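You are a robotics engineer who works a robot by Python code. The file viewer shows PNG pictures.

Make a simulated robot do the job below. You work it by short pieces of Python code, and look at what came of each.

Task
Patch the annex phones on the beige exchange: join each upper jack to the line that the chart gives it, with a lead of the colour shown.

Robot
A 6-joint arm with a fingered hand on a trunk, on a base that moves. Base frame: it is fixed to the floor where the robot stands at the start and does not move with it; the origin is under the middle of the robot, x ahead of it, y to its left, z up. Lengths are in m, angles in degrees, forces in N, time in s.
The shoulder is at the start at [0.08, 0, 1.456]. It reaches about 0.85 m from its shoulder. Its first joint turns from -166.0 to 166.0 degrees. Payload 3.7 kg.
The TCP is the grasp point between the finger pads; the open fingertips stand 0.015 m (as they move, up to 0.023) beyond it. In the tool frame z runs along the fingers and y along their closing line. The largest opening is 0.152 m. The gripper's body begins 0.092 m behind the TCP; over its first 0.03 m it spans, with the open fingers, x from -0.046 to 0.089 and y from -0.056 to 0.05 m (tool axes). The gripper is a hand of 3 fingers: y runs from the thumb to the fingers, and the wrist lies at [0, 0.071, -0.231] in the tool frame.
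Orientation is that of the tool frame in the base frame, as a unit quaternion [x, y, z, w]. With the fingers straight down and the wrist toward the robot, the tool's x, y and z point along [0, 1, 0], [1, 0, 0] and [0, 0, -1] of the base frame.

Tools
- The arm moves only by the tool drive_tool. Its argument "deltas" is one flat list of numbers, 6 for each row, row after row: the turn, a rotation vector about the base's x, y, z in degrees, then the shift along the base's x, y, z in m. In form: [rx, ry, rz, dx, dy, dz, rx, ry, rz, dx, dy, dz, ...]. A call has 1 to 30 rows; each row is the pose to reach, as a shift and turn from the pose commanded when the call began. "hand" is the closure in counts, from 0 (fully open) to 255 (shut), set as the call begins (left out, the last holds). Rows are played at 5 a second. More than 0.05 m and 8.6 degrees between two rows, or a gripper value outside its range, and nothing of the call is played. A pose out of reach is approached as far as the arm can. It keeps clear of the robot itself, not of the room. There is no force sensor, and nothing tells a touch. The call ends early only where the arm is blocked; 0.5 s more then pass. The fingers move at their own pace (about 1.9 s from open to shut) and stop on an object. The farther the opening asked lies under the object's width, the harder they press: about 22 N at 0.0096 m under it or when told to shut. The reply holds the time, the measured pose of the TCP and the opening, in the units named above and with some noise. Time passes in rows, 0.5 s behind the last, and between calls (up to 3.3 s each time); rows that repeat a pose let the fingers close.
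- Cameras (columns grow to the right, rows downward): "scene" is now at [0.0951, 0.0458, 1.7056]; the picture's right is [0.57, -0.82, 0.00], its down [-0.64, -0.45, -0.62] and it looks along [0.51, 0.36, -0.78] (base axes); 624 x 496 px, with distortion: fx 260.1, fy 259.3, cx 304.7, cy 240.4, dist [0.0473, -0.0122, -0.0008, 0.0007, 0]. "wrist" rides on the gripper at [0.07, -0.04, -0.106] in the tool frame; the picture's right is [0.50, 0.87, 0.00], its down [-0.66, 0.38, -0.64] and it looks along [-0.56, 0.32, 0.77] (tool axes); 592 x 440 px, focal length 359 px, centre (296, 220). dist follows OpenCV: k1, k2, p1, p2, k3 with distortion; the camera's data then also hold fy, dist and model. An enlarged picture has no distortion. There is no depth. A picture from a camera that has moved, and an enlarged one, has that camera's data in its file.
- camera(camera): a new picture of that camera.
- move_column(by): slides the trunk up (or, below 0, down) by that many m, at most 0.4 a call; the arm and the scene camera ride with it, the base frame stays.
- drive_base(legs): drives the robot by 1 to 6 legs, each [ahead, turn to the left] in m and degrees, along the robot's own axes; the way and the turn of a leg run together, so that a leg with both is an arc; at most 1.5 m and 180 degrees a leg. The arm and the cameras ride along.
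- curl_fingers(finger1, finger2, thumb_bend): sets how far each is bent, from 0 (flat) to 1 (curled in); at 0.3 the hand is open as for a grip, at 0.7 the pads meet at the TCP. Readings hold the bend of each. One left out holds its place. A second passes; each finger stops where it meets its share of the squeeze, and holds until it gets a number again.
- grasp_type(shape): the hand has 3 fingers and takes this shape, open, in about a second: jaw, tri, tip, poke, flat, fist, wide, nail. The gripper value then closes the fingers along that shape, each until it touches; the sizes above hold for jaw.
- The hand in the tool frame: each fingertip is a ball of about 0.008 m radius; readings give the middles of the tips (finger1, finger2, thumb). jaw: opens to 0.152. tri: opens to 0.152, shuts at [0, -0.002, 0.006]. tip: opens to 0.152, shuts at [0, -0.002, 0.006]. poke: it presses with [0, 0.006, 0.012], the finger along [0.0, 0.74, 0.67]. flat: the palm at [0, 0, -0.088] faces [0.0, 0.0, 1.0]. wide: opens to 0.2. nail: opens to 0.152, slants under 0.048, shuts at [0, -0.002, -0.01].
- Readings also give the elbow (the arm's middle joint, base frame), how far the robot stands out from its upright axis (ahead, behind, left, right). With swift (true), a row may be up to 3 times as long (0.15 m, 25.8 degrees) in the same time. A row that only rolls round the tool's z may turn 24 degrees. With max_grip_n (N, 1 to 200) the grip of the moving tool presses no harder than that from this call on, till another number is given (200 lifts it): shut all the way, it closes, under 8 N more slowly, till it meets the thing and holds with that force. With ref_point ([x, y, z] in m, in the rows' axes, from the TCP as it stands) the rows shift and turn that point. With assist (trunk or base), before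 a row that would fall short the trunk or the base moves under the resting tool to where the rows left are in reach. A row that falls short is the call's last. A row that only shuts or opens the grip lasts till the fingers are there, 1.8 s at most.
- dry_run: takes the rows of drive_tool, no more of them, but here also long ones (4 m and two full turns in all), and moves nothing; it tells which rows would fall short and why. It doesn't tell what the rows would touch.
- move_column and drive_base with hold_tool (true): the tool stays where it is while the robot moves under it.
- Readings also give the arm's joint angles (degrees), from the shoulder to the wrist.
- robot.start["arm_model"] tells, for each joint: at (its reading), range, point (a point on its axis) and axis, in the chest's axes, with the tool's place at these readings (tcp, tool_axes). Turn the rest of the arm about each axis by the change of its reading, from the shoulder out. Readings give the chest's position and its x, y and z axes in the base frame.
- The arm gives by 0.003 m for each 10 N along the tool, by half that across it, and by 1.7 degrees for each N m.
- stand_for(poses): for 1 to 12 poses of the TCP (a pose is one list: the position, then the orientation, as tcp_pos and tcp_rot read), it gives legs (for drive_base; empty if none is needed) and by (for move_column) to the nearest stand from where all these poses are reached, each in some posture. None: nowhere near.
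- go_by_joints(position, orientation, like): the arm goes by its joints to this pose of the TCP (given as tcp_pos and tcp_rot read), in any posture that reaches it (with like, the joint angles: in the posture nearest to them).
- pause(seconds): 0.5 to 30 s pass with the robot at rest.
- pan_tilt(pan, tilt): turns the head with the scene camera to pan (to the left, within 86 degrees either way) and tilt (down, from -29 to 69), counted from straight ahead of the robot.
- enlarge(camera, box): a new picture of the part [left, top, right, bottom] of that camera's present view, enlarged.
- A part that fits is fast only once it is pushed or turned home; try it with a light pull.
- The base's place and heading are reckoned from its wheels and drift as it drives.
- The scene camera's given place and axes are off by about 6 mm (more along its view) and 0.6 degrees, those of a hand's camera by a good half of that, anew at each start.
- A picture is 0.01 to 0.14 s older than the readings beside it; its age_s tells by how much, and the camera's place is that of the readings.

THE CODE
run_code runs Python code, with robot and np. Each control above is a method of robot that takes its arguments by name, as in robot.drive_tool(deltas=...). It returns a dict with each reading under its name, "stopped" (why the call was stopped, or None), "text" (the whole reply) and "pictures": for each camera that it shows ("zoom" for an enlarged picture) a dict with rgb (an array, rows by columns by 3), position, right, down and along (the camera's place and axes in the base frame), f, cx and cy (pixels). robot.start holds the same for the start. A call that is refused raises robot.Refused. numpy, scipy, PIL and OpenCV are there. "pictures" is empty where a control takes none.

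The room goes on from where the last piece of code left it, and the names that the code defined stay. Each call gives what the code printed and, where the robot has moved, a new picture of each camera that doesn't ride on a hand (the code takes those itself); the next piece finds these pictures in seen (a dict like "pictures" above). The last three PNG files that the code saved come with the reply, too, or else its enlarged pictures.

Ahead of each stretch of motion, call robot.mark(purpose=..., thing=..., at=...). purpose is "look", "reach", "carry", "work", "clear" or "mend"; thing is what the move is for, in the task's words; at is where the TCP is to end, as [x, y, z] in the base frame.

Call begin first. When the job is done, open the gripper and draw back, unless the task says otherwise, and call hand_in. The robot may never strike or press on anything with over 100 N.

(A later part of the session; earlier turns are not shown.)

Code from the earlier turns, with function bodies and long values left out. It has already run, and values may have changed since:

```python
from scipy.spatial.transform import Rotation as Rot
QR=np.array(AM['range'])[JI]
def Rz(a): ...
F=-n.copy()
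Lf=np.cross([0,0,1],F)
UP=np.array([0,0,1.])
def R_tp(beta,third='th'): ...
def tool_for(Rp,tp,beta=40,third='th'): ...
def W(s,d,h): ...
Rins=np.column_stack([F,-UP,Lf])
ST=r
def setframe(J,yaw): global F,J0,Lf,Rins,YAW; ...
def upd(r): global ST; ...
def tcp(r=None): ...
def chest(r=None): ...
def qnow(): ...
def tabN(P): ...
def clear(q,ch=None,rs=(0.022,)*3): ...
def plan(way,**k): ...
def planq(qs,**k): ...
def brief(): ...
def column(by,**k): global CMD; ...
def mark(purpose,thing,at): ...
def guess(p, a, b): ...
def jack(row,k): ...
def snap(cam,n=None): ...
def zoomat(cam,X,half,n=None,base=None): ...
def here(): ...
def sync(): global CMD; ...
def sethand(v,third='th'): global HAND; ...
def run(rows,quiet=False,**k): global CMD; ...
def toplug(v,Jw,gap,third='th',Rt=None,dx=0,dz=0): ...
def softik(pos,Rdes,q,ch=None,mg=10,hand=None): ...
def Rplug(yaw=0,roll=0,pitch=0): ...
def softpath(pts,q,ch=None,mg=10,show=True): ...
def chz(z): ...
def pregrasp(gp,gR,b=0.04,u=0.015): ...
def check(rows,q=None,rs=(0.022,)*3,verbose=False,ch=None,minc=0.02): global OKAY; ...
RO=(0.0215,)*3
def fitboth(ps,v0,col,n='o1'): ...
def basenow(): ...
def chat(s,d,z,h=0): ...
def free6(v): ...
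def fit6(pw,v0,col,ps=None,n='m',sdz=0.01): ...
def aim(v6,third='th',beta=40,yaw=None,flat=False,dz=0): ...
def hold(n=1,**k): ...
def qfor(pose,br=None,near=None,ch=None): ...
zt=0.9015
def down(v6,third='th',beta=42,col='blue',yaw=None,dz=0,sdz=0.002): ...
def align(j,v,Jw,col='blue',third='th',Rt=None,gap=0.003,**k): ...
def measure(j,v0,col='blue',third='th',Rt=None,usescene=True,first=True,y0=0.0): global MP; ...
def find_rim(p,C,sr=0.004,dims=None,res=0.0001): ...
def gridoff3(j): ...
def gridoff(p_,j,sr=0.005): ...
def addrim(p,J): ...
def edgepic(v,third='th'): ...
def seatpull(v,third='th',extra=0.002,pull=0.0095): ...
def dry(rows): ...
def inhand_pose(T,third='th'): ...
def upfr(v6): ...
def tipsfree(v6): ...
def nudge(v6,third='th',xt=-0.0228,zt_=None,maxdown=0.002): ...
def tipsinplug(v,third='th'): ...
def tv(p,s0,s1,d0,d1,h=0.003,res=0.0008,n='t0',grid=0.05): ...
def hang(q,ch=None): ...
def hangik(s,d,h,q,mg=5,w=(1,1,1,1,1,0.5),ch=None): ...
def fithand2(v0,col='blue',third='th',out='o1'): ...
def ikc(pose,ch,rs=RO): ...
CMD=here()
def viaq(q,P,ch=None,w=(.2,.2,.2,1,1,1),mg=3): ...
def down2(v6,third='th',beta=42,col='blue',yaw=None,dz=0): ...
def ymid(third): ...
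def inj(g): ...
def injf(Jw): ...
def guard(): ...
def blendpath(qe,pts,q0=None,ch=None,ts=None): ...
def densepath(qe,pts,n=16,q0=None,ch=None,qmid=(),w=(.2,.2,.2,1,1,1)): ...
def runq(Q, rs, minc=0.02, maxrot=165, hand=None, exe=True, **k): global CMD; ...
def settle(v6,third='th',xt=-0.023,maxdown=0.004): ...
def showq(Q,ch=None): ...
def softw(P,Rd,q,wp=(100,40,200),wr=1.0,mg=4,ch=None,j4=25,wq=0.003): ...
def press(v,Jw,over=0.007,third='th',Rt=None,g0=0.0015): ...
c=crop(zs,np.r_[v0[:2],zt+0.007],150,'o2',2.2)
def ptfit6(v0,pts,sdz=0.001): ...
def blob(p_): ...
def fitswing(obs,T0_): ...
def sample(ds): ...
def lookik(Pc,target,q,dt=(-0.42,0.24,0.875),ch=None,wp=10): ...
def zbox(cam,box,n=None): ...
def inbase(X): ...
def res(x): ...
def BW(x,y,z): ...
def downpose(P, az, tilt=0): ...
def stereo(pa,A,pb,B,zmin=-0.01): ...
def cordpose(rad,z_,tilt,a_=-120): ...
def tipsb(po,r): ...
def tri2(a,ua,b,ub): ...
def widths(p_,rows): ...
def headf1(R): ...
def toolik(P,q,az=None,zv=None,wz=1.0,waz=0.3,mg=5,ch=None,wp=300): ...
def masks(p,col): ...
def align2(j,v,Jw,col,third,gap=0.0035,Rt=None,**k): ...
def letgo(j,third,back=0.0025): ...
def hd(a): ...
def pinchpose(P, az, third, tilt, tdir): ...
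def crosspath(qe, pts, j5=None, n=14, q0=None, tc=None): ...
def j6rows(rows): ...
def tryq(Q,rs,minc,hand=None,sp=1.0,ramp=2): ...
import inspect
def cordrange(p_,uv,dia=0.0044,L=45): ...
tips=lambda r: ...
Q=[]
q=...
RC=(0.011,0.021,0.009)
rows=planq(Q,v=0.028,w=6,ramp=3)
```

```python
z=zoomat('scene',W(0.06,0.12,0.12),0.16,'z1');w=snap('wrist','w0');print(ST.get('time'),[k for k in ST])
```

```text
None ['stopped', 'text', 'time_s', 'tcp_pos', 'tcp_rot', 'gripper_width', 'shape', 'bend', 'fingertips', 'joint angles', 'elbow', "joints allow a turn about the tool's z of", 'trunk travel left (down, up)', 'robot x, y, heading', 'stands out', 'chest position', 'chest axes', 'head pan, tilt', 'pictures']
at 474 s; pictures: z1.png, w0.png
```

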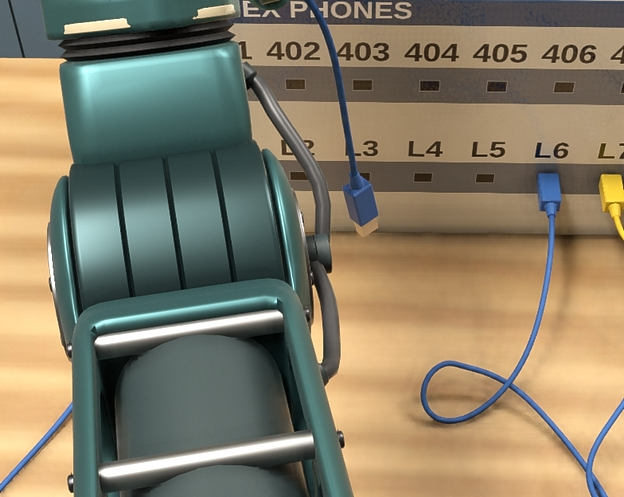

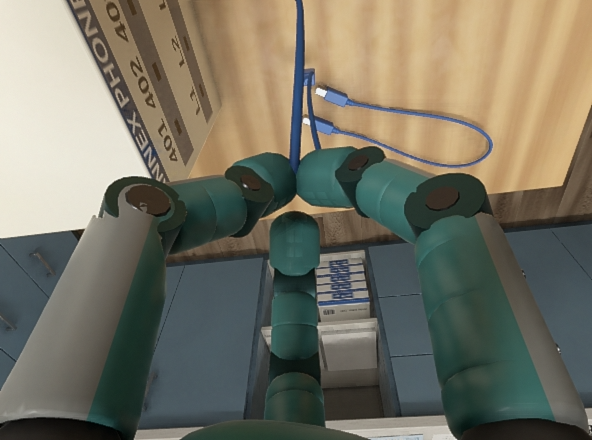

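```python
q=qnow();Q1=[]
for P in [(0.044,0.095,0.318),(0.048,0.088,0.305),(0.048,0.09,0.293)]:
    q=toolik(P,q,-162);Q1.append(q)
Q2=[]
for P in [(0.042,0.125,0.255),(0.033,0.17,0.208),(0.03,0.225,0.15),(0.03,0.28,0.085),(0.03,0.315,0.026)]:
    q=toolik(P,q,-165,wz=0.3,waz=0.2);Q2.append(q)
r1=planq(Q1,v=0.005,w=6,ramp=1.5);print(len(r1))
C0=CMD;CMD=r1[-1]
_q=qnow
try:
    qnow=lambda:Q1[-1];r2=planq(Q2,v=0.026,w=6,ramp=2.5)
finally:
    qnow=_q;CMD=C0
rows=r1+r2;print(len(rows));check(rows,rs=RC,minc=0.01,verbose=True)
```

```text
[ -10.   67.   70.  -32. -107. -146.] [0.044 0.095 0.318] tilt 0 f1 heading -161 wrist [-0.    0.15  0.55]
[  -9.   67.   68.  -31. -104. -145.] [0.048 0.088 0.305] tilt 0 f1 heading -162 wrist [0.   0.14 0.54]
[  -9.   65.   69.  -31. -104. -145.] [0.048 0.09  0.293] tilt 0 f1 heading -162 wrist [0.   0.14 0.52]
[ -11.   57.   78.  -34. -109. -143.] [0.042 0.125 0.255] tilt 2 f1 heading -165 wrist [-0.01  0.16  0.49]
[ -14.   45.   93.  -37. -110. -146.] [0.033 0.17  0.208] tilt 2 f1 heading -163 wrist [-0.02  0.22  0.44]
[ -16.   32.  106.  -37. -110. -144.] [0.03  0.225 0.15 ] tilt 2 f1 heading -163 wrist [-0.02  0.28  0.38]
[ -17.   20.  111.  -37. -108. -137.] [0.03  0.28  0.085] tilt 2 f1 heading -165 wrist [-0.02  0.32  0.32]
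[ -19.   10.  112.  -36. -101. -130.] [0.03  0.315 0.026] tilt 2 f1 heading -165 wrist [-0.02  0.36  0.26]
12
29
0 [ 36. 108. 332.] [ -11.   66.   76.  -33. -110. -150.] 0.0 (0.317, 'tip')
1 [ 38. 105. 330.] [ -11.   67.   74.  -33. -109. -149.] 0.0 (0.315, 'tip')
2 [ 40. 102. 327.] [ -10.   67.   73.  -32. -109. -148.] 0.0 (0.312, 'tip')
3 [ 42.  99. 323.] [ -10.   67.   72.  -32. -108. -147.] 0.0 (0.308, 'tip')
4 [ 43.  96. 320.] [ -10.   67.   71.  -32. -107. -147.] 0.0 (0.305, 'tip')
5 [ 45.  94. 316.] [ -10.   67.   70.  -32. -106. -146.] 0.0 (0.301, 'tip')
6 [ 46.  91. 312.] [  -9.   67.   69.  -31. -106. -146.] 0.0 (0.297, 'tip')
7 [ 47.  89. 308.] [  -9.   67.   68.  -31. -105. -145.] 0.0 (0.293, 'tip')
8 [ 48.  88. 304.] [  -9.   66.   68.  -31. -104. -145.] 0.0 (0.289, 'tip')
9 [ 48.  89. 299.] [  -9.   66.   68.  -31. -104. -145.] 0.0 (0.284, 'tip')
10 [ 48.  90. 295.] [  -9.   65.   69.  -31. -104. -145.] 0.0 (0.28, 'tip')
11 [ 48.  90. 293.] [  -9.   65.   69.  -31. -104. -145.] 0.0 (0.278, 'tip')
12 [ 48.  93. 289.] [  -9.   64.   70.  -31. -105. -144.] 0.0 (0.274, 'tip')
13 [ 46. 103. 279.] [ -10.   62.   72.  -32. -106. -144.] 0.0 (0.264, 'tip')
14 [ 43. 119. 262.] [ -10.   59.   76.  -33. -109. -144.] 0.0 (0.247, 'tip')
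15 [ 40. 134. 244.] [ -11.   55.   81.  -35. -109. -144.] 0.0 (0.228, 'tip')
16 [ 36. 151. 227.] [ -13.   50.   87.  -36. -110. -145.] 0.0 (0.211, 'tip')
17 [ 33. 168. 210.] [ -14.   46.   93.  -37. -110. -146.] 0.0 (0.194, 'tip')
18 [ 31. 185. 192.] [ -14.   41.   97.  -37. -110. -146.] 0.0 (0.176, 'tip')
19 [ 30. 201. 175.] [ -15.   37.  102.  -37. -110. -145.] 0.0 (0.159, 'tip')
20 [ 30. 218. 157.] [ -16.   33.  105.  -37. -110. -144.] 0.0 (0.142, 'tip')
21 [ 30. 235. 139.] [ -16.   30.  107.  -37. -110. -143.] 0.0 (0.124, 'tip')
22 [ 30. 251. 121.] [ -17.   26.  109.  -37. -110. -141.] 0.0 (0.106, 'tip')
23 [ 30. 266. 103.] [ -17.   23.  111.  -37. -109. -139.] 0.0 (0.087, 'tip')
24 [ 30. 281.  83.] [ -17.   19.  111.  -37. -108. -137.] 0.0 (0.068, 'tip')
25 [ 30. 295.  63.] [ -18.   16.  112.  -36. -107. -135.] 0.0 (0.048, 'tip')
26 [ 30. 306.  43.] [ -18.   13.  112.  -36. -104. -133.] 0.0 (0.028, 'tip')
27 [ 30. 313.  30.] [ -19.   11.  112.  -36. -102. -131.] 0.0 (0.015, 'tip')
28 [ 30. 315.  26.] [ -19.   10.  112.  -36. -101. -130.] 0.0 (0.011, 'tip')
OK [] rows 29 ikerr 0.0000 margin 5 (18, 4) maxstep 6 q_end [ -19.   10.  112.  -36. -101. -130.] {'table': (0.011, 'tip', 28)}
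at 474 s; pictures: none, as the robot has not moved
```

```python
if dry(rows):
    mark('carry','blue lead, laid out in front of the exchange',rows[-1][0]);run(rows);sync();w=snap('wrist','w0');z=zoomat('scene',W(0.03,0.2,0.0),0.2,'z1')
```

```text
t 484.1 stop None tcp(s,d,h) [ 30.9 316.5  29.2] err(s,d,h) [0.9 1.5 3.2] rot err [-0.4  -0.11 -0.05] q [ -19.2    9.9  112.3  -36.2 -101.9 -130.8] chest z 1.3821 w 0.0001 r [10.1 20.9  7.5] bend [0.7, 0.64, 0.69]
sync [-0.3  1.3  2.1] [-0.47  0.03  0.01]
at 484 s; pictures: scene, w0.png, z1.png
```

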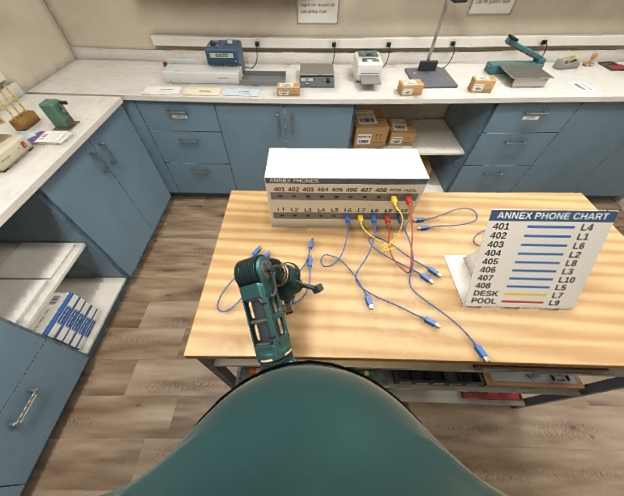

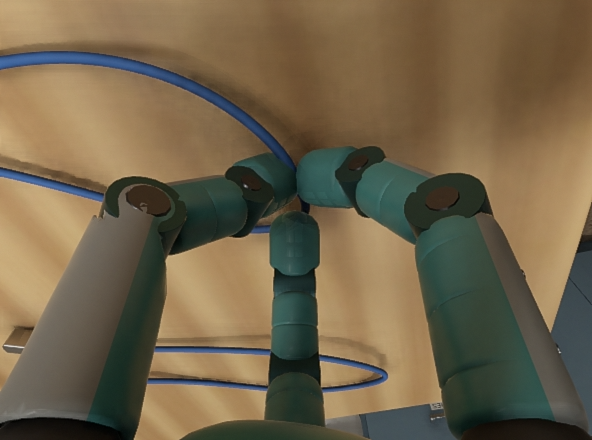

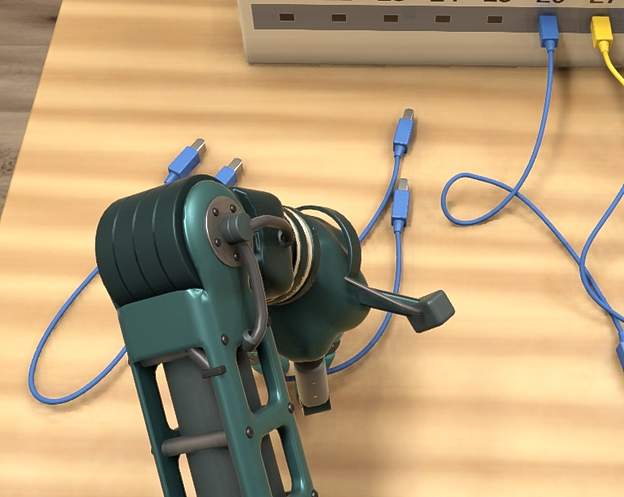

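```python
p=zoomat('scene',W(0.10,0.14,0.0),0.075,'z1')
tv(p,0.02,0.18,0.05,0.23,res=0.0003,grid=0.02)
```

```text
at 484 s; pictures: z1.png, t0.png
```

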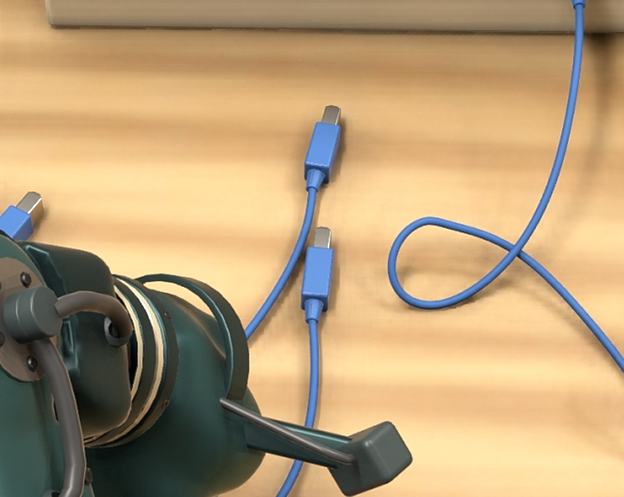

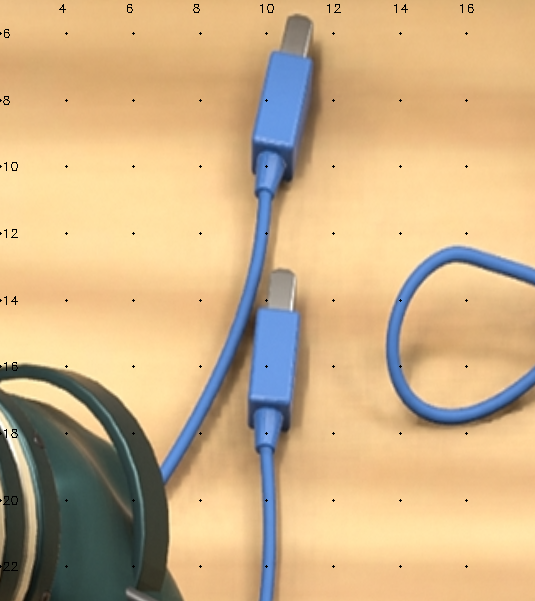

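```python
v0=guess(p,(314,186),(332,108));ve,vf=fitboth([p],v0,'blue')
v0=guess(p,(313,318),(323,230));ve1,vf1=fitboth([p],v0,'blue','o2')
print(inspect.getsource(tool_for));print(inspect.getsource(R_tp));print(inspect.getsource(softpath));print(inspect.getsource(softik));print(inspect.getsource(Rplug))
```

```text
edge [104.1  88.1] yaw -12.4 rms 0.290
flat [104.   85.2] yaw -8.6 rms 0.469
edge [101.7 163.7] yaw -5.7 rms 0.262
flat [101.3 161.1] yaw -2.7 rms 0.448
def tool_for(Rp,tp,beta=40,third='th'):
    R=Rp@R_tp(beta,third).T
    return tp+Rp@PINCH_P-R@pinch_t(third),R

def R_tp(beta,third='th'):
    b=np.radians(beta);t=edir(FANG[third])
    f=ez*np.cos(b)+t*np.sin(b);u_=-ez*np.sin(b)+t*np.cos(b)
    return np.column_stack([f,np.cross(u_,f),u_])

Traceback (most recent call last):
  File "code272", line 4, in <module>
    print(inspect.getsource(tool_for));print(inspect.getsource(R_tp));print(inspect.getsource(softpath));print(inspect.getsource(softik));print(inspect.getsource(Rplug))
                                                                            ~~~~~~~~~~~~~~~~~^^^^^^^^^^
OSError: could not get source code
at 484 s; pictures: o1.png, o2.png
```

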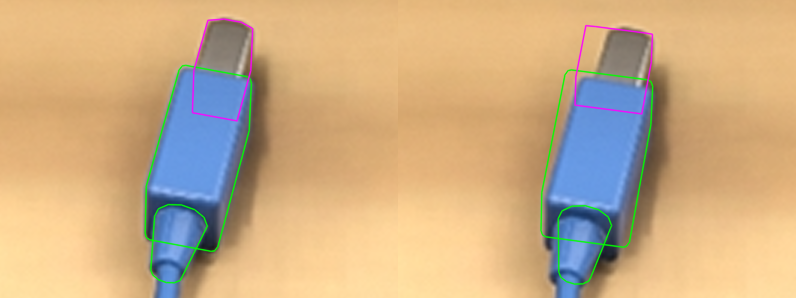

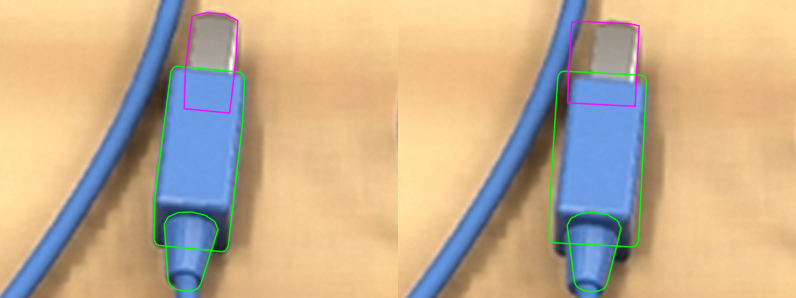

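```python
FLAT=False
print(Rot.from_matrix(Rz(YAW).T@Rins).as_euler('ZYX',degrees=True).round(1))
vB2=np.array([ve[0],ve[1],zt+0.0075,ve[2],0,0]);vB1=np.array([ve1[0],ve1[1],zt+0.0075,ve1[2],0,0])
vh0=np.array([0,ymid('th'),0,-2,0,0])
for s_,z_ in [(0.087,1.382),(0.087,1.33),(0.087,1.30),(0.087,1.27),(0.15,1.30),(0.2,1.30)]:
    ch=chat(s_,0.751,z_) if s_!=0.087 else chz(z_)
    print(s_,z_,'gB2',ikc(aim(vB2,'th',42),ch),'L5',ikc(toplug(vh0,jack(0,5),0.01,'th'),ch),ikc(toplug(vh0,jack(0,5),-0.02,'th'),ch))
    print('     gB1',ikc(aim(vB1,'th',42),ch),'U8',ikc(toplug(vh0,jack(1,8),0.01,'th'),ch),ikc(toplug(vh0,jack(1,8),-0.02,'th'),ch))
print(qnow())
```

```text
[  0.   0. -90.]
0.087 1.382 gB2 [[-5, 12, 79, -80, -18, -99], [-5, 12, 79, 100, 18, 81]] L5 [[-3, 25, 47, 14, 19, 77]] [[-2, 36, 26, 9, 29, 82]]
     gB1 [[-2, -2, 97, -51, -10, -130], [-2, -2, 97, 130, 10, 50]] U8 [[16, 23, 70, 79, -14, 12], [16, 23, 70, -101, 14, -168]] [[15, 29, 60, 95, -13, -6]]
0.087 1.33 gB2 [[-5, 11, 91, -52, -22, -130], [-5, 11, 91, 128, 22, 50]] L5 [[-3, 20, 66, -131, -6, -139], [-3, 20, 66, 49, 6, 41]] [[-2, 27, 55, 28, 10, 62], [-2, 27, 54, -152, -10, -118]]
     gB1 [[-2, -2, 108, -24, -19, -157], [-2, -2, 108, 156, 19, 23]] U8 [[16, 23, 81, 46, -20, 46], [16, 23, 81, -134, 20, -134]] [[15, 28, 72, 52, -17, 39], [15, 28, 72, -128, 17, -141]]
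0.087 1.3 gB2 [[-5, 12, 97, -42, -27, -141], [-5, 12, 97, 138, 27, 39]] L5 [[-3, 19, 74, -58, -6, 148], [-3, 19, 74, 122, 6, -32]] [[-2, 26, 64, -100, -5, -170], [-2, 26, 64, 80, 5, 10]]
     gB1 [[-2, -1, 113, -18, -25, -163], [-2, -1, 113, 162, 25, 17]] U8 [[16, 24, 87, 36, -24, 56], [16, 24, 87, -144, 24, -124]] [[15, 29, 78, 39, -21, 53], [15, 29, 78, -141, 21, -127]]
0.087 1.27 gB2 [[-5, 13, 101, -35, -32, -149], [-5, 13, 101, 145, 32, 31]] L5 [[-3, 19, 80, -26, -11, 116], [-3, 19, 80, 154, 11, -64]] [[-2, 25, 71, -37, -8, 126], [-2, 25, 71, 144, 8, -54]]
     gB1 [[-2, 0, 118, -14, -32, -167]] U8 [[16, 25, 91, 30, -29, 63], [16, 25, 91, -150, 29, -117]] [[15, 30, 83, 31, -26, 61], [15, 30, 83, -149, 26, -119]]
0.15 1.3 gB2 [[-15, 14, 94, -56, -33, -128], [-15, 14, 94, 124, 33, 52]] L5 [[-11, 21, 71, -81, -13, 171], [-11, 21, 71, 99, 13, -9]] [[-11, 27, 61, -98, -13, -172], [-11, 27, 61, 82, 13, 8]]
     gB1 [[-14, 0, 112, -42, -31, -142], [-14, 0, 112, 138, 31, 38]] U8 [[8, 21, 90, 15, -22, 76]] [[7, 26, 82, 16, -19, 74], [7, 26, 82, -164, 19, -106]]
0.2 1.3 gB2 [[-22, 16, 90, -64, -38, -120], [-22, 16, 90, 116, 38, 60]] L5 [[-18, 23, 67, 92, 20, -2]] [[-17, 30, 56, -101, -19, -168], [-17, 30, 57, 79, 19, 12]]
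     gB1 [[-23, 3, 109, -54, -37, -131], [-23, 3, 109, 126, 37, 49]] U8 [[1, 21, 91, -3, -22, 93]] [[1, 26, 83, -4, -19, 94]]
[ -19.2    9.9  112.3  -36.2 -101.9 -130.8]
at 484 s; pictures: none, as the robot has not moved
```

```python
for z_ in (1.325,1.335,1.345):
    print(z_,[ikc(toplug(vh0,jack(0,5),g,'th'),chz(z_))[0:2] for g in (0.03,0.0,-0.021)])
print(QR.T)
gp,gR=aim(vB2,'th',42);pre=pregrasp(gp,gR,0.008,0.02);dzc=1.335-chest()[2] if np.ndim(chest())==1 else None
print(chest(),tabN(pre[0]))
```

```text
1.325 [[[-3, 16, 73, -99, -5, -171], [-3, 16, 73, 81, 5, 9]], [[-3, 22, 64, -132, -6, -138], [-3, 22, 64, 48, 6, 42]], [[-2, 27, 56, 32, 9, 59], [-2, 27, 56, -148, -9, -121]]]
1.335 [[[-3, 16, 70, -123, -6, -147], [-3, 16, 70, 57, 6, 33]], [[-3, 23, 61, 35, 8, 55], [-3, 23, 61, -145, -8, -124]], [[-2, 28, 52, 24, 11, 66], [-2, 28, 52, -156, -11, -114]]]
1.345 [[[-3, 17, 68, 41, 7, 49], [-3, 17, 68, -139, -7, -131]], [[-3, 23, 57, 26, 10, 64], [-3, 23, 57, -154, -10, -116]], [[-2, 29, 48, 19, 14, 71], [-2, 29, 48, -161, -14, -109]]]
[[-164.  -66.    2. -164. -115. -172.]
 [ 164.  124.  147.  164.   55.  172.]]
Traceback (most recent call last):
  File "code274", line 5, in <module>
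    gp,gR=aim(vB2,'th',42);pre=pregrasp(gp,gR,0.008,0.02);dzc=1.335-chest()[2] if np.ndim(chest())==1 else None
                                                                                  ~~~~~~~^^^^^^^^^
ValueError: setting an array element with a sequence. The requested array has an inhomogeneous shape after 2 dimensions. The detected shape was (2, 3) + inhomogeneous part.
at 484 s; pictures: none, as the robot has not moved
```

```python
for b in (38,39,40,42):
    po=aim(vB2,'th',b);q=qfor(po,-1,ch=chz(1.33));print(b,q.round(0),clear(q,chz(1.33),RO)['table'],clear(q,chz(1.33),(0.0165,0.0165,0.012))['table'])
    v=np.array([0,ymid('th'),0,40-b,0,0]);print('   ',[[x for x in ikc(toplug(v,jack(0,5),g,'th'),chz(1.33)) if x[4]<0] for g in (0.012,0.0,-0.021)])
```

```text
38 [  -5.   10.   89.  -68.  -19. -114.] (-0.0, 'tip') (0.001, 'tip')
    [[[0, 18, 69, 154, -3, -64]], [[0, 21, 65, 161, -5, -71]], []]
39 [  -5.   10.   90.  -64.  -20. -118.] (-0.0, 'tip') (0.001, 'tip')
    [[], [], []]
40 [  -5.   11.   90.  -59.  -21. -122.] (-0.0, 'tip') (0.001, 'tip')
    [[[-2, 19, 68, -154, -4, -116]], [[-2, 22, 64, -162, -5, -108]], []]
42 [  -5.   11.   91.  -52.  -22. -130.] (-0.0, 'tip') (0.001, 'tip')
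    [[[-3, 20, 66, -130, -6, -140]], [[-3, 22, 62, -139, -7, -130]], [[-2, 27, 54, -153, -10, -117]]]
at 484 s; pictures: none, as the robot has not moved
```

```python
for b in (42,44,45,46):
    v=np.array([0,ymid('th'),0,40-b,0,0]);o=[]
    for g in (0.012,0.0,-0.0133,-0.021):
        po=toplug(v,jack(0,5),g,'th');q=qfor(po,-1,ch=chz(1.33));o.append(q.round(0).tolist())
        if g==-0.0133: c=clear(q,chz(1.33),(0.0165,0.0165,0.0125));c2=clear(q,chz(1.33),(0.02,0.02,0.015))
    print(b,o,c['exch'],c2['exch'],c['table'])
```

```text
42 [[-3.0, 20.0, 66.0, -130.0, -6.0, -140.0], [-3.0, 22.0, 62.0, -139.0, -7.0, -130.0], [-2.0, 25.0, 57.0, -148.0, -9.0, -121.0], [-2.0, 27.0, 54.0, -153.0, -10.0, -117.0]] (-0.002, 'fing') (-0.003, 'tip') (0.013, 'fing')
44 [[-4.0, 21.0, 65.0, -120.0, -9.0, -150.0], [-4.0, 23.0, 61.0, -128.0, -10.0, -141.0], [-3.0, 26.0, 55.0, -137.0, -11.0, -132.0], [-3.0, 28.0, 52.0, -142.0, -12.0, -128.0]] (-0.003, 'fing') (-0.004, 'fing') (0.013, 'fing')
45 [[-4.0, 21.0, 64.0, -117.0, -10.0, -153.0], [-4.0, 24.0, 60.0, -125.0, -11.0, -145.0], [-4.0, 27.0, 54.0, -133.0, -12.0, -136.0], [-4.0, 29.0, 51.0, -138.0, -13.0, -131.0]] (-0.003, 'fing') (-0.005, 'fing') (0.013, 'fing')
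46 [[-5.0, 22.0, 63.0, -115.0, -12.0, -155.0], [-4.0, 24.0, 59.0, -122.0, -13.0, -147.0], [-4.0, 28.0, 53.0, -130.0, -14.0, -139.0], [-4.0, 30.0, 50.0, -135.0, -15.0, -134.0]] (-0.004, 'fing') (-0.005, 'fing') (0.013, 'fing')
at 484 s; pictures: none, as the robot has not moved
```

```python
BETA=43
gp,gR=aim(vB2,'th',BETA);pre=pregrasp(gp,gR,0.008,0.02);dzc=1.33-chest()[0][2];print(dzc,tabN(pre[0]))
qe=qfor((pre[0]-UP*dzc,pre[1]),-1);print(qe)
Q=densepath(qe,[(0.04,0.30,0.075),(0.075,0.20,0.10)],n=12)
rows=planq(Q,v=0.04,w=8.2,ramp=2);check(rows,rs=RO,minc=0.01,verbose=True)
```

```text
-0.052100000000000035 [0.1015 0.1001 0.0461]
[  -5.1394   11.4538   97.2295  -40.3902  -27.7307 -142.066 ]
0 [ 30. 316.  31.] [ -20.    9.  114.  -36. -101. -131.] 0.0 (0.016, 'tip')
1 [ 31. 315.  41.] [ -20.    6.  119.  -37.  -96. -132.] 0.0 (0.024, 'tip')
2 [ 33. 311.  55.] [ -21.    2.  125.  -37.  -90. -133.] 0.0 (0.036, 'tip')
3 [ 37. 305.  68.] [ -21.   -2.  129.  -37.  -82. -134.] 0.0 (0.048, 'tip')
4 [ 45. 288.  81.] [ -20.   -4.  130.  -38.  -73. -135.] 0.0 (0.059, 'tip')
5 [ 58. 253.  93.] [ -17.   -3.  126.  -39.  -64. -137.] 0.0 (0.07, 'tip')
6 [ 70. 216.  99.] [ -14.    1.  121.  -39.  -56. -138.] 0.0 (0.076, 'tip')
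7 [ 82. 177. 100.] [ -11.    4.  114.  -39.  -47. -139.] 0.0 (0.078, 'tip')
8 [ 92. 139. 100.] [  -8.    7.  106.  -40.  -37. -141.] 0.0 (0.078, 'tip')
9 [ 99. 110.  99.] [  -6.   10.  100.  -40.  -30. -142.] 0.0 (0.077, 'tip')
10 [102. 100.  98.] [  -5.   11.   97.  -40.  -28. -142.] 0.0 (0.077, 'tip')
OK [] rows 11 ikerr 0.0000 margin 14 (0, 4) maxstep 10 q_end [  -5.   11.   97.  -40.  -28. -142.] {'table': (0.016, 'tip', 0), 'exch': (0.072, 'tip', 10)}
at 484 s; pictures: none, as the robot has not moved
```

```python
mark('clear','cord of the blue lead',CMD[0]+UP*0.05)
upd(robot.curl_fingers(finger1=0.635,thumb_bend=0.635));brief()
mark('reach','plug of the blue lead for 408',gp)
tryq(Q,RO,0.01,hand=211)
column(dzc);brief()
p=zoomat('scene',W(0.10,0.17,0.0),0.17,'z1');w=snap('wrist','w0')
pw=zoomat('wrist',vB2[:3],0.035);v6=fit6(pw,vB2,'blueT',sdz=0.002)
```

```text
t 485.0 stop None tcp(s,d,h) [ 30.9 316.6  29.3] err(s,d,h) [1.2 0.3 1.2] rot err [ 0.08 -0.14 -0.06] q [ -19.2   10.   112.3  -36.2 -101.9 -130.8] chest z 1.3821 w 0.0224 r [21.5 20.9 21.9] bend [0.63, 0.64, 0.62]
OK [] rows 11 ikerr 0.0000 margin 14 (0, 4) maxstep 10 q_end [  -5.   11.   97.  -40.  -28. -142.] {'table': (0.016, 'tip', 0), 'exch': (0.073, 'tip', 10)}
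t 487.6 stop None tcp(s,d,h) [103.1  99.3  95.7] err(s,d,h) [ 1.6 -1.  -2.5] rot err [ 0.28 -0.01 -0.09] q [  -4.9   11.4   96.7  -40.8  -27.4 -141.4] chest z 1.3821 w 0.0277 r [21.5 22.4 21.9] bend [0.63, 0.63, 0.62]
sync [ 1.2 -0.9 -3.7] [ 0.21  0.12 -0.18]
t 488.8 stop None tcp(s,d,h) [102.3  99.5  43.4] err(s,d,h) [-0.5  0.2  0.7] rot err [ 0.06 -0.16  0.52] q [  -4.6   11.3   96.7  -39.7  -26.8 -142.2] chest z 1.3303 w 0.0277 r [21.5 22.4 21.9] bend [0.63, 0.63, 0.62]
t 488.8 stop None tcp(s,d,h) [102.3  99.5  43.4] err(s,d,h) [-0.5  0.2  0.7] rot err [ 0.06 -0.16  0.52] q [  -4.6   11.3   96.7  -39.7  -26.8 -142.2] chest z 1.3303 w 0.0277 r [21.5 22.4 21.9] bend [0.63, 0.63, 0.62]
centre [104.2  87.9   8.1] yaw -17.1 pitch 0.6 roll -0.8 rms 0.211
lowest body, nose mm 0.4 2.1
at 489 s; pictures: scene, z1.png, w0.png, m.png
```

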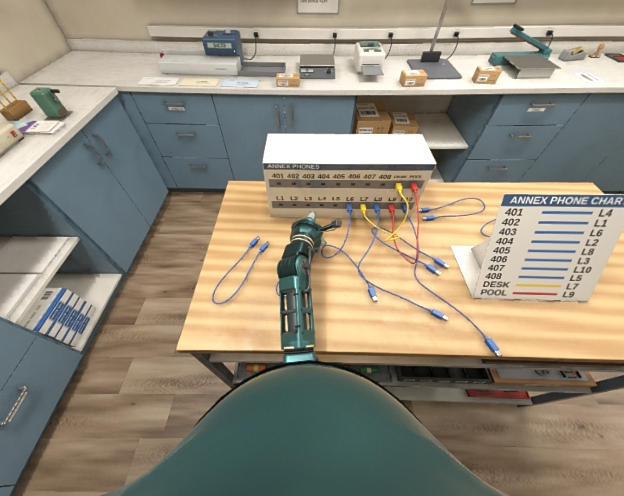

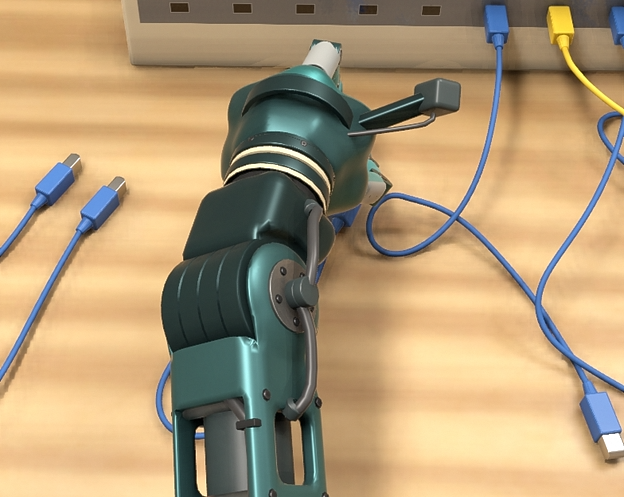

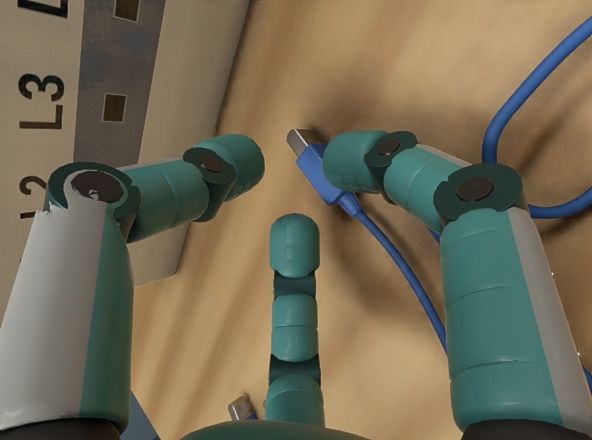

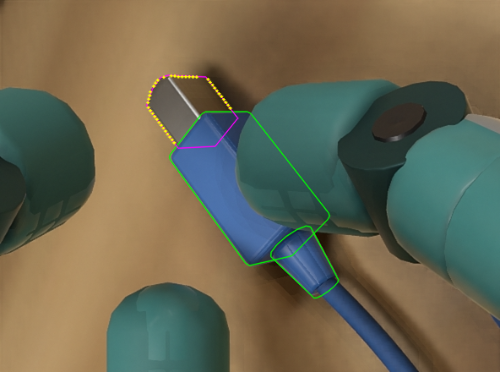

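```python
v6=down2(v6,'th',BETA,'blueT')
```

```text
OK [] rows 4 ikerr 0.0000 margin 34 (0, 5) maxstep 7 q_end [  -7.   13.   89.  -59.  -29. -123.] {'table': (-0.0, 'tip', 3), 'exch': (0.067, 'tip', 2)}
t 490.1 stop None tcp(s,d,h) [101.8  93.1  26.1] err(s,d,h) [-0.6 -1.   5.5] rot err [-0.23 -0.19  0.66] q [  -7.3   13.    90.2  -57.5  -28.6 -125. ] chest z 1.3303 w 0.0274 r [18.7 22.4 21.9] bend [0.65, 0.63, 0.62]
centre [103.9  88.7   7.4] yaw -17.2 pitch 0.5 roll -0.7 rms 0.207
lowest body, nose mm -0.3 1.4
tips [[-21.8, -15.1, 7.2], [-23.2, 20.6, 4.9], [-1.0, 2.0, 29.8]] h [np.float64(14.8), np.float64(12.1), np.float64(37.1)]
at 490 s; pictures: scene, m.png
```

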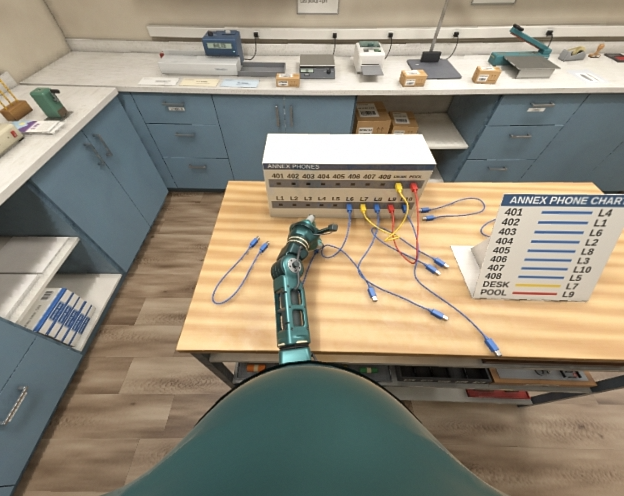

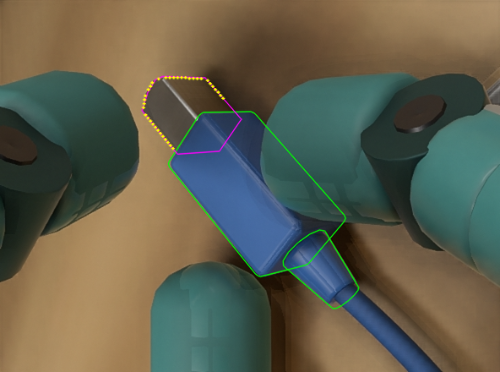

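```python
w=snap('wrist','w0');p=zoomat('scene',W(0.11,0.14,0.0),0.08,'z1');za=zbox('wrist',[330,110,592,330],'za')
```

```text
at 490 s; pictures: w0.png, z1.png, za.png
```

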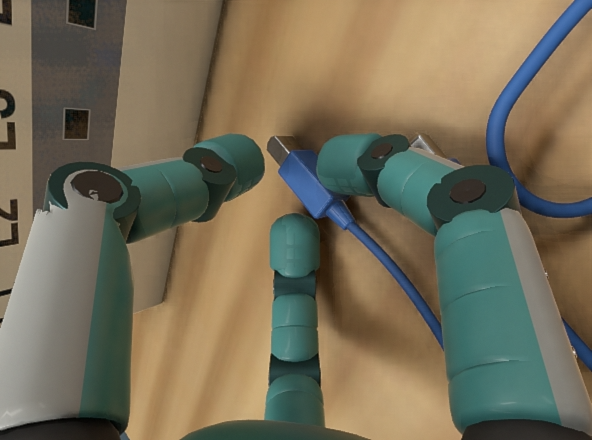

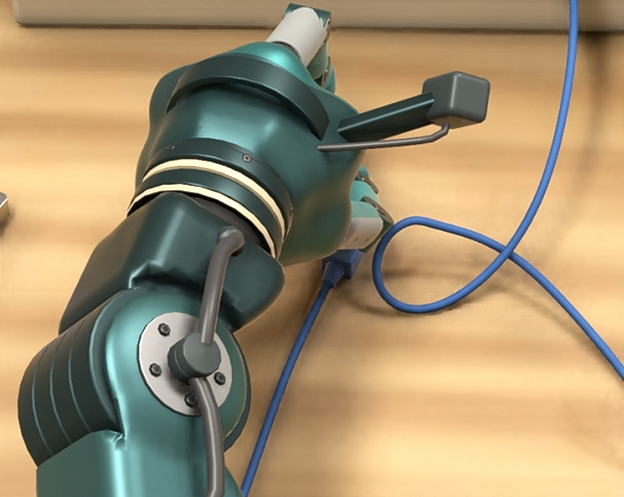

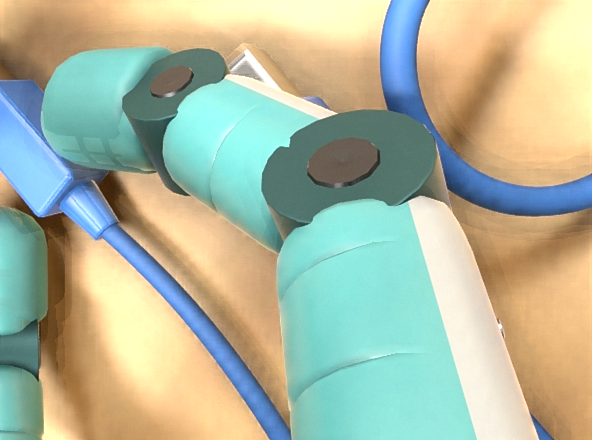

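```python
mark('mend','plug of the blue lead, slid clear of its other plug',CMD[0]+Lf*0.018+F*0.022)
T=here();lat=Rz(v6[3])@np.array([0,-0.002,0])
a=(T[0]+lat+UP*0.001,CMD[1]);run([a]*3,hand=238,quiet=True);brief();tipsfree(v6)
b=(a[0]+UP*0.003+Lf*0.004+F*0.005,a[1]);c=(a[0]+UP*0.001+Lf*0.019+F*0.023,a[1])
rows=plan([b,c],v=0.012,ramp=1.5);check(rows,rs=RO,minc=-0.003);assert OKAY and dry(rows);run(rows)
v6[:3]+=Lf*0.019+F*0.023
w=snap('wrist','w0');pw=zoomat('wrist',v6[:3],0.032);v6=fit6(pw,v6,'blueT',sdz=0.003);tipsfree(v6)
```

```text
t 491.4 stop None tcp(s,d,h) [100.9  94.5  24.9] err(s,d,h) [-1.8 -0.  -0.7] rot err [0.37 0.13 0.56] q [  -7.3   12.7   90.9  -56.7  -28.9 -125.3] chest z 1.3302 w 0.0129 r [14.7 15.6 13.1] bend [0.67, 0.66, 0.67]
tips [[-21.4, -9.2, 6.7], [-22.8, 16.9, 6.9], [-8.9, 3.3, 22.9]] h [np.float64(14.3), np.float64(14.2), np.float64(30.2)]
OK [] rows 5 ikerr 0.0000 margin 47 (0, 5) maxstep 2 q_end [ -10.   17.   84.  -63.  -30. -119.] {'table': (0.006, 'tip', 0), 'exch': (0.044, 'tip', 4)}
t 493.0 stop None tcp(s,d,h) [83.6 71.9 28.1] err(s,d,h) [-0.1  0.4  1.5] rot err [ 0.24 -0.04  0.42] q [  -9.4   17.1   85.   -61.3  -30.  -120.7] chest z 1.3294 w 0.0093 r [12.2 12.5 12.9] bend [0.68, 0.68, 0.67]
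centre [84.5 63.6  8.1] yaw -15.7 pitch -0.4 roll 21.3 rms 0.194
lowest body, nose mm -0.9 1.4
tips [[-21.7, -6.2, 14.6], [-21.1, 13.6, 6.4], [-7.9, 8.3, 23.1]] h [np.float64(19.4), np.float64(18.9), np.float64(32.7)]
at 493 s; pictures: scene, w0.png, m.png
```

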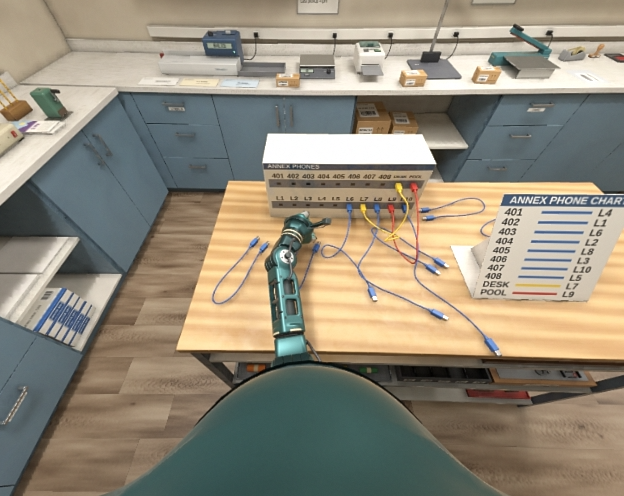

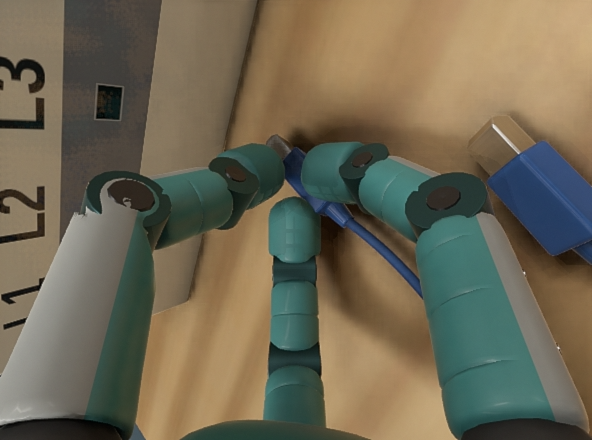

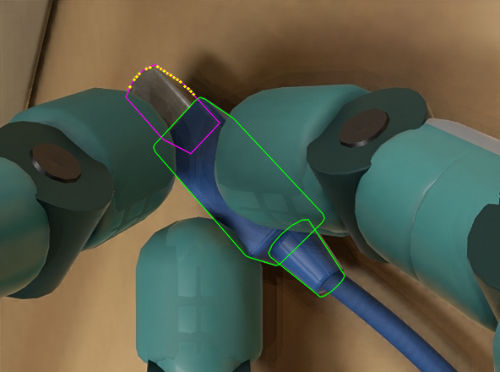

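```python
hold(3,hand=211);brief()
w=snap('wrist','w0');pw=zoomat('wrist',v6[:3],0.032);v0=v6.copy();v0[5]=0;v6=fit6(pw,v0,'blueT',sdz=0.002);tipsfree(v6)
```

```text
t 494.1 stop None tcp(s,d,h) [84.1 71.8 27.5] err(s,d,h) [0.4 0.3 0.9] rot err [0.26 0.03 0.6 ] q [  -9.3   17.1   84.8  -61.4  -29.8 -120.4] chest z 1.3318 w 0.0267 r [21.8 22.3 20.6] bend [0.63, 0.63, 0.63]
centre [83.1 64.5  6. ] yaw -14.9 pitch 0.7 roll -0.7 rms 0.208
lowest body, nose mm -1.7 -0.1
tips [[-24.0, -20.9, 6.6], [-22.3, 17.2, 7.5], [-2.2, -3.1, 30.7]] h [np.float64(13.0), np.float64(13.4), np.float64(36.6)]
at 494 s; pictures: scene, w0.png, m.png
```

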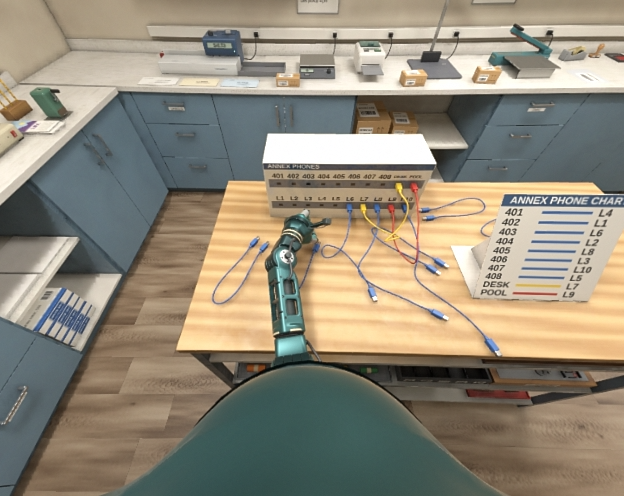

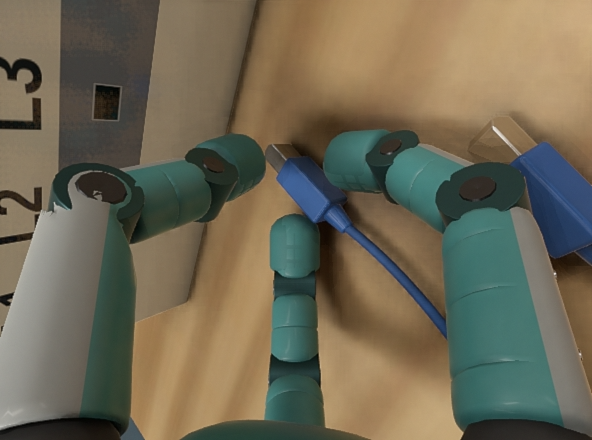

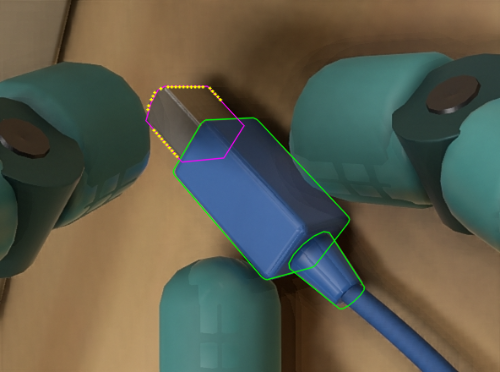

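```python
mark('reach','plug of the blue lead for 408',aim(v6,'th',BETA)[0])
settle(v6,'th',maxdown=0.0085)
vh=fithand2(np.array([0,ymid('th'),0,-3,0,0]),'blueT','th')
```

```text
settle [ 0.1  1.9 -7.9]
tips [[-22.3, -14.9, 1.4], [-21.4, 13.8, 3.0], [-4.2, -1.1, 21.8]] h [np.float64(7.7), np.float64(8.9), np.float64(27.6)]
t 497.1 stop None tcp(s,d,h) [81.2 71.9 19.7] err(s,d,h) [-0.7  1.1  0.9] rot err [0.22 0.06 0.68] q [  -9.7   17.1   83.   -64.7  -29.3 -116.8] chest z 1.3318 w 0.018 r [13.7 12.5  3. ] bend [0.68, 0.69, 0.68]
[[0.0116, 0.0073, 0.0042], [-0.0107, 0.0064, 0.004], [0.0001, -0.003, -0.0024]]
in hand [-0.3 -1.   3.4] [ 2.4  0.7 -0.9] rms 0.21
tips in plug frame [[-22.1, -10.6, 1.3], [-21.4, 11.7, 2.5], [-20.9, 0.7, 13.7]]
at 497 s; pictures: scene, o1.png
```

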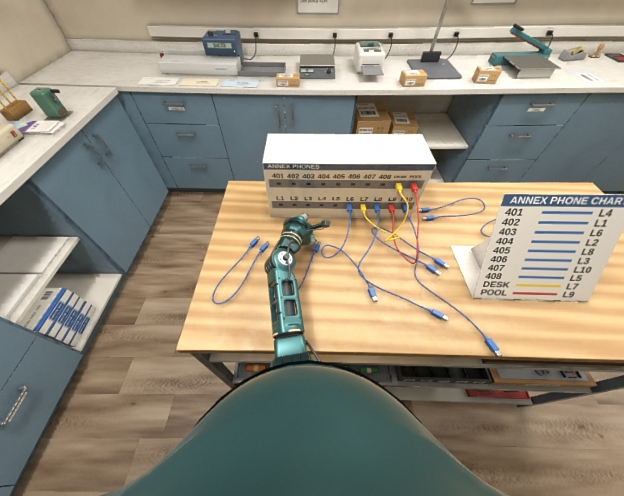

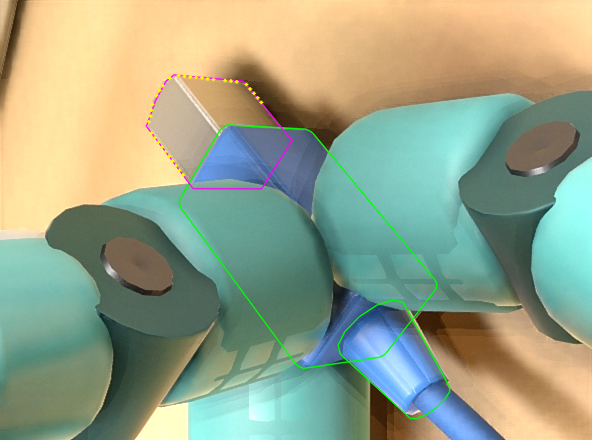

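```python
sethand(vh,'th');RS=(0.0137,0.0125,0.004)
print(ST['stands out'],basenow())
for s_,h_,z_ in [(0.087,0,1.332),(0.087,-20,1.332),(0.087,-30,1.332),(0.087,-40,1.332),(0.15,0,1.332),(0.18,0,1.332)]:
    ch=chat(s_,0.751,z_,h_);print(s_,h_,z_,[[x for x in ikc(toplug(vh,jack(0,5),g,'th'),ch) if x[4]<0] for g in (0.012,-0.021)],'U8',ikc(toplug(vh,jack(1,8),0,'th'),ch))
```

```text
[0.698, 0.268, 0.304, 0.304] (np.float64(0.1685), np.float64(0.4695), np.float64(9.032801836445302))
0.087 0 1.332 [[[0, 19, 66, 156, -6, -65]], []] U8 [[19, 24, 77, 65, -23, 28], [19, 24, 77, -115, 23, -152]]
0.087 -20 1.332 [[], []] U8 [[-5, 23, 78, 59, -20, 34], [-5, 23, 78, -121, 20, -146]]
0.087 -30 1.332 [[[-35, 21, 62, -158, -8, -111]], []] U8 [[-17, 24, 78, 57, -19, 36], [-17, 24, 77, -123, 19, -144]]
0.087 -40 1.332 [[[-47, 23, 59, -153, -10, -116]], []] U8 [[-28, 25, 76, 55, -17, 37], [-28, 25, 76, -125, 17, -143]]
0.15 0 1.332 [[[-9, 20, 65, -135, -9, -134]], [[-8, 27, 53, -153, -13, -116]]] U8 [[11, 21, 82, 47, -18, 46], [11, 21, 82, -133, 18, -135]]
0.18 0 1.332 [[[-13, 21, 63, -124, -13, -145]], [[-12, 28, 50, -142, -16, -127]]] U8 [[6, 20, 83, 35, -15, 57], [6, 20, 83, -145, 15, -123]]
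at 497 s; pictures: none, as the robot has not moved
```

```python
T=here();R_=T[1]@HAND[1];t_=T[0]+T[1]@HAND[0]
print(Rot.from_matrix(Rz(YAW).T@R_).as_euler('ZYX',degrees=True).round(1),tabN(t_).round(4),'tool elev',np.degrees(np.arcsin(-T[1][2,2])))
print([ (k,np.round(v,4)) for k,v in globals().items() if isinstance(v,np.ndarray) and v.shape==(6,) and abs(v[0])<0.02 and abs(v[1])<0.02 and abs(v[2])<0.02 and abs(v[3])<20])
for z_ in (1.27,1.29,1.31,1.332,1.36,1.38):
    print(z_,[ikc(toplug(vh,jack(0,5),g,'th'),chz(z_)) for g in (0.012,-0.021)])
for j in [(1,8),(0,4),(0,3)]: print(j,[ikc(toplug(vh,jack(*j),g,'th'),None) for g in (0.012,-0.021)])
```

```text
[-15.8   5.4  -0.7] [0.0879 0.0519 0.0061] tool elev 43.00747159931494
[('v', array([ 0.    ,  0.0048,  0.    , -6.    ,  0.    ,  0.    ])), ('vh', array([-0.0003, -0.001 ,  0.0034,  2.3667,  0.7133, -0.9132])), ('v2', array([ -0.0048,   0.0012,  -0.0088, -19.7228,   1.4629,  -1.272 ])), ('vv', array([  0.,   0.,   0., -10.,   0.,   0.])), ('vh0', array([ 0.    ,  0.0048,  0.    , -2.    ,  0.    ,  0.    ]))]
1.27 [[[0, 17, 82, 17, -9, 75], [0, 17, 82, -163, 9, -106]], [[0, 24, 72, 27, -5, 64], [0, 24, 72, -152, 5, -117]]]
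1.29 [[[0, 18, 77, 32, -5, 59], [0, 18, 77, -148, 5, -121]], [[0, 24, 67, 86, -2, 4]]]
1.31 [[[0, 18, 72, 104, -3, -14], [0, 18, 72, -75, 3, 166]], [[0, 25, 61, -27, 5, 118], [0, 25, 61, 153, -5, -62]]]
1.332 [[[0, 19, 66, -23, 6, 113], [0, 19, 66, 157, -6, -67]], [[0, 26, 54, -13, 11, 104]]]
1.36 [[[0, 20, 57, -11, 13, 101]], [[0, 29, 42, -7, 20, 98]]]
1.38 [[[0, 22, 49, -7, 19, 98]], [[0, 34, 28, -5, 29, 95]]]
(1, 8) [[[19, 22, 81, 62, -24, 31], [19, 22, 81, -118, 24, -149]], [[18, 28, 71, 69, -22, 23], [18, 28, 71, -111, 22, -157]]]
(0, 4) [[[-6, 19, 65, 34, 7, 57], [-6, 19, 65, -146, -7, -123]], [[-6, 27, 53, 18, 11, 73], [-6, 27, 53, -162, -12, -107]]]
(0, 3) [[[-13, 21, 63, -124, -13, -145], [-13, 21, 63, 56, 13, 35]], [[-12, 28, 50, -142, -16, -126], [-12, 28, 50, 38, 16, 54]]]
at 497 s; pictures: none, as the robot has not moved
```

```python
BETA=49
gp,gR=aim(v6,'th',BETA,dz=-0.0008)
mark('mend','plug of the blue lead, steeper grip',gp)
rows=[CMD]+plan([(gp,gR)],v=0.01,w=3,ramp=1);check(rows,rs=(0.019,)*3,minc=-0.004);assert OKAY and dry(rows)
run(rows,hand=216);pw=zoomat('wrist',v6[:3],0.032);v6=fit6(pw,v6,'blueT',sdz=0.002);tipsfree(v6)
```

```text
OK [] rows 5 ikerr 0.0000 margin 38 (4, 5) maxstep 7 q_end [  -8.   19.   84.  -47.  -32. -134.] {'table': (-0.001, 'tip', 0), 'exch': (0.042, 'fing', 4)}
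t 498.9 stop None tcp(s,d,h) [82.6 70.7 18.8] err(s,d,h) [ 0.9  1.  -0.8] rot err [ 0.19 -0.04  0.58] q [  -7.8   19.    84.9  -45.3  -31.7 -135.5] chest z 1.3318 w 0.0231 r [16.1 16.1  5. ] bend [0.66, 0.67, 0.67]
centre [84.6 65.7  8.3] yaw -14.4 pitch 6.6 roll -0.8 rms 0.212
lowest body, nose mm -0.6 -0.3
tips [[-22.1, -12.4, 1.5], [-21.7, 15.7, 1.8], [-16.4, 0.9, 14.1]] h [np.float64(10.9), np.float64(10.8), np.float64(22.6)]
at 499 s; pictures: scene, m.png
```

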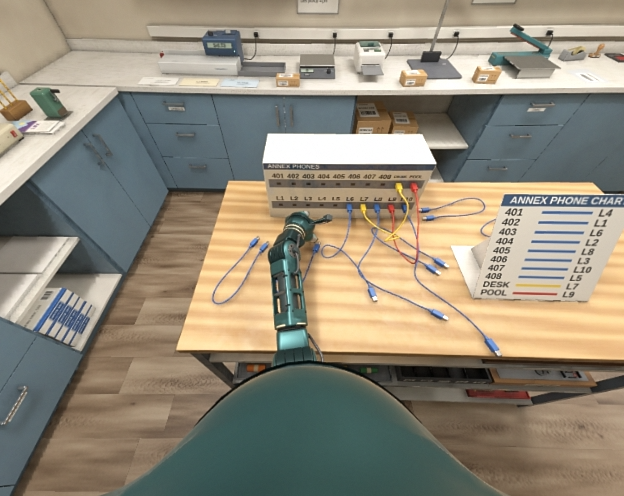

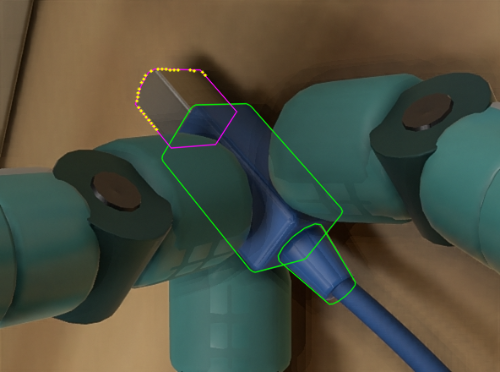

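```python
pw=zoomat('wrist',v6[:3],0.032);print(pw.get('age_s'));v6=fit6(pw,v6,'blueT',sdz=0.002)
hold(1);brief();tipsfree(v6)
```

```text
0.039
centre [84.6 65.6  8.4] yaw -14.0 pitch 6.8 roll -0.7 rms 0.201
lowest body, nose mm -0.6 -0.3
t 499.4 stop None tcp(s,d,h) [82.6 70.8 18.8] err(s,d,h) [ 0.9  1.1 -0.8] rot err [ 0.26 -0.12  0.61] q [  -7.8   19.    85.   -45.3  -31.7 -135.4] chest z 1.3318 w 0.0227 r [16.1 16.1  5. ] bend [0.66, 0.67, 0.67]
tips [[-22.2, -12.4, 1.3], [-21.6, 15.7, 1.5], [-16.5, 0.9, 13.8]] h [np.float64(10.9), np.float64(10.7), np.float64(22.5)]
at 499 s; pictures: scene, m.png
```

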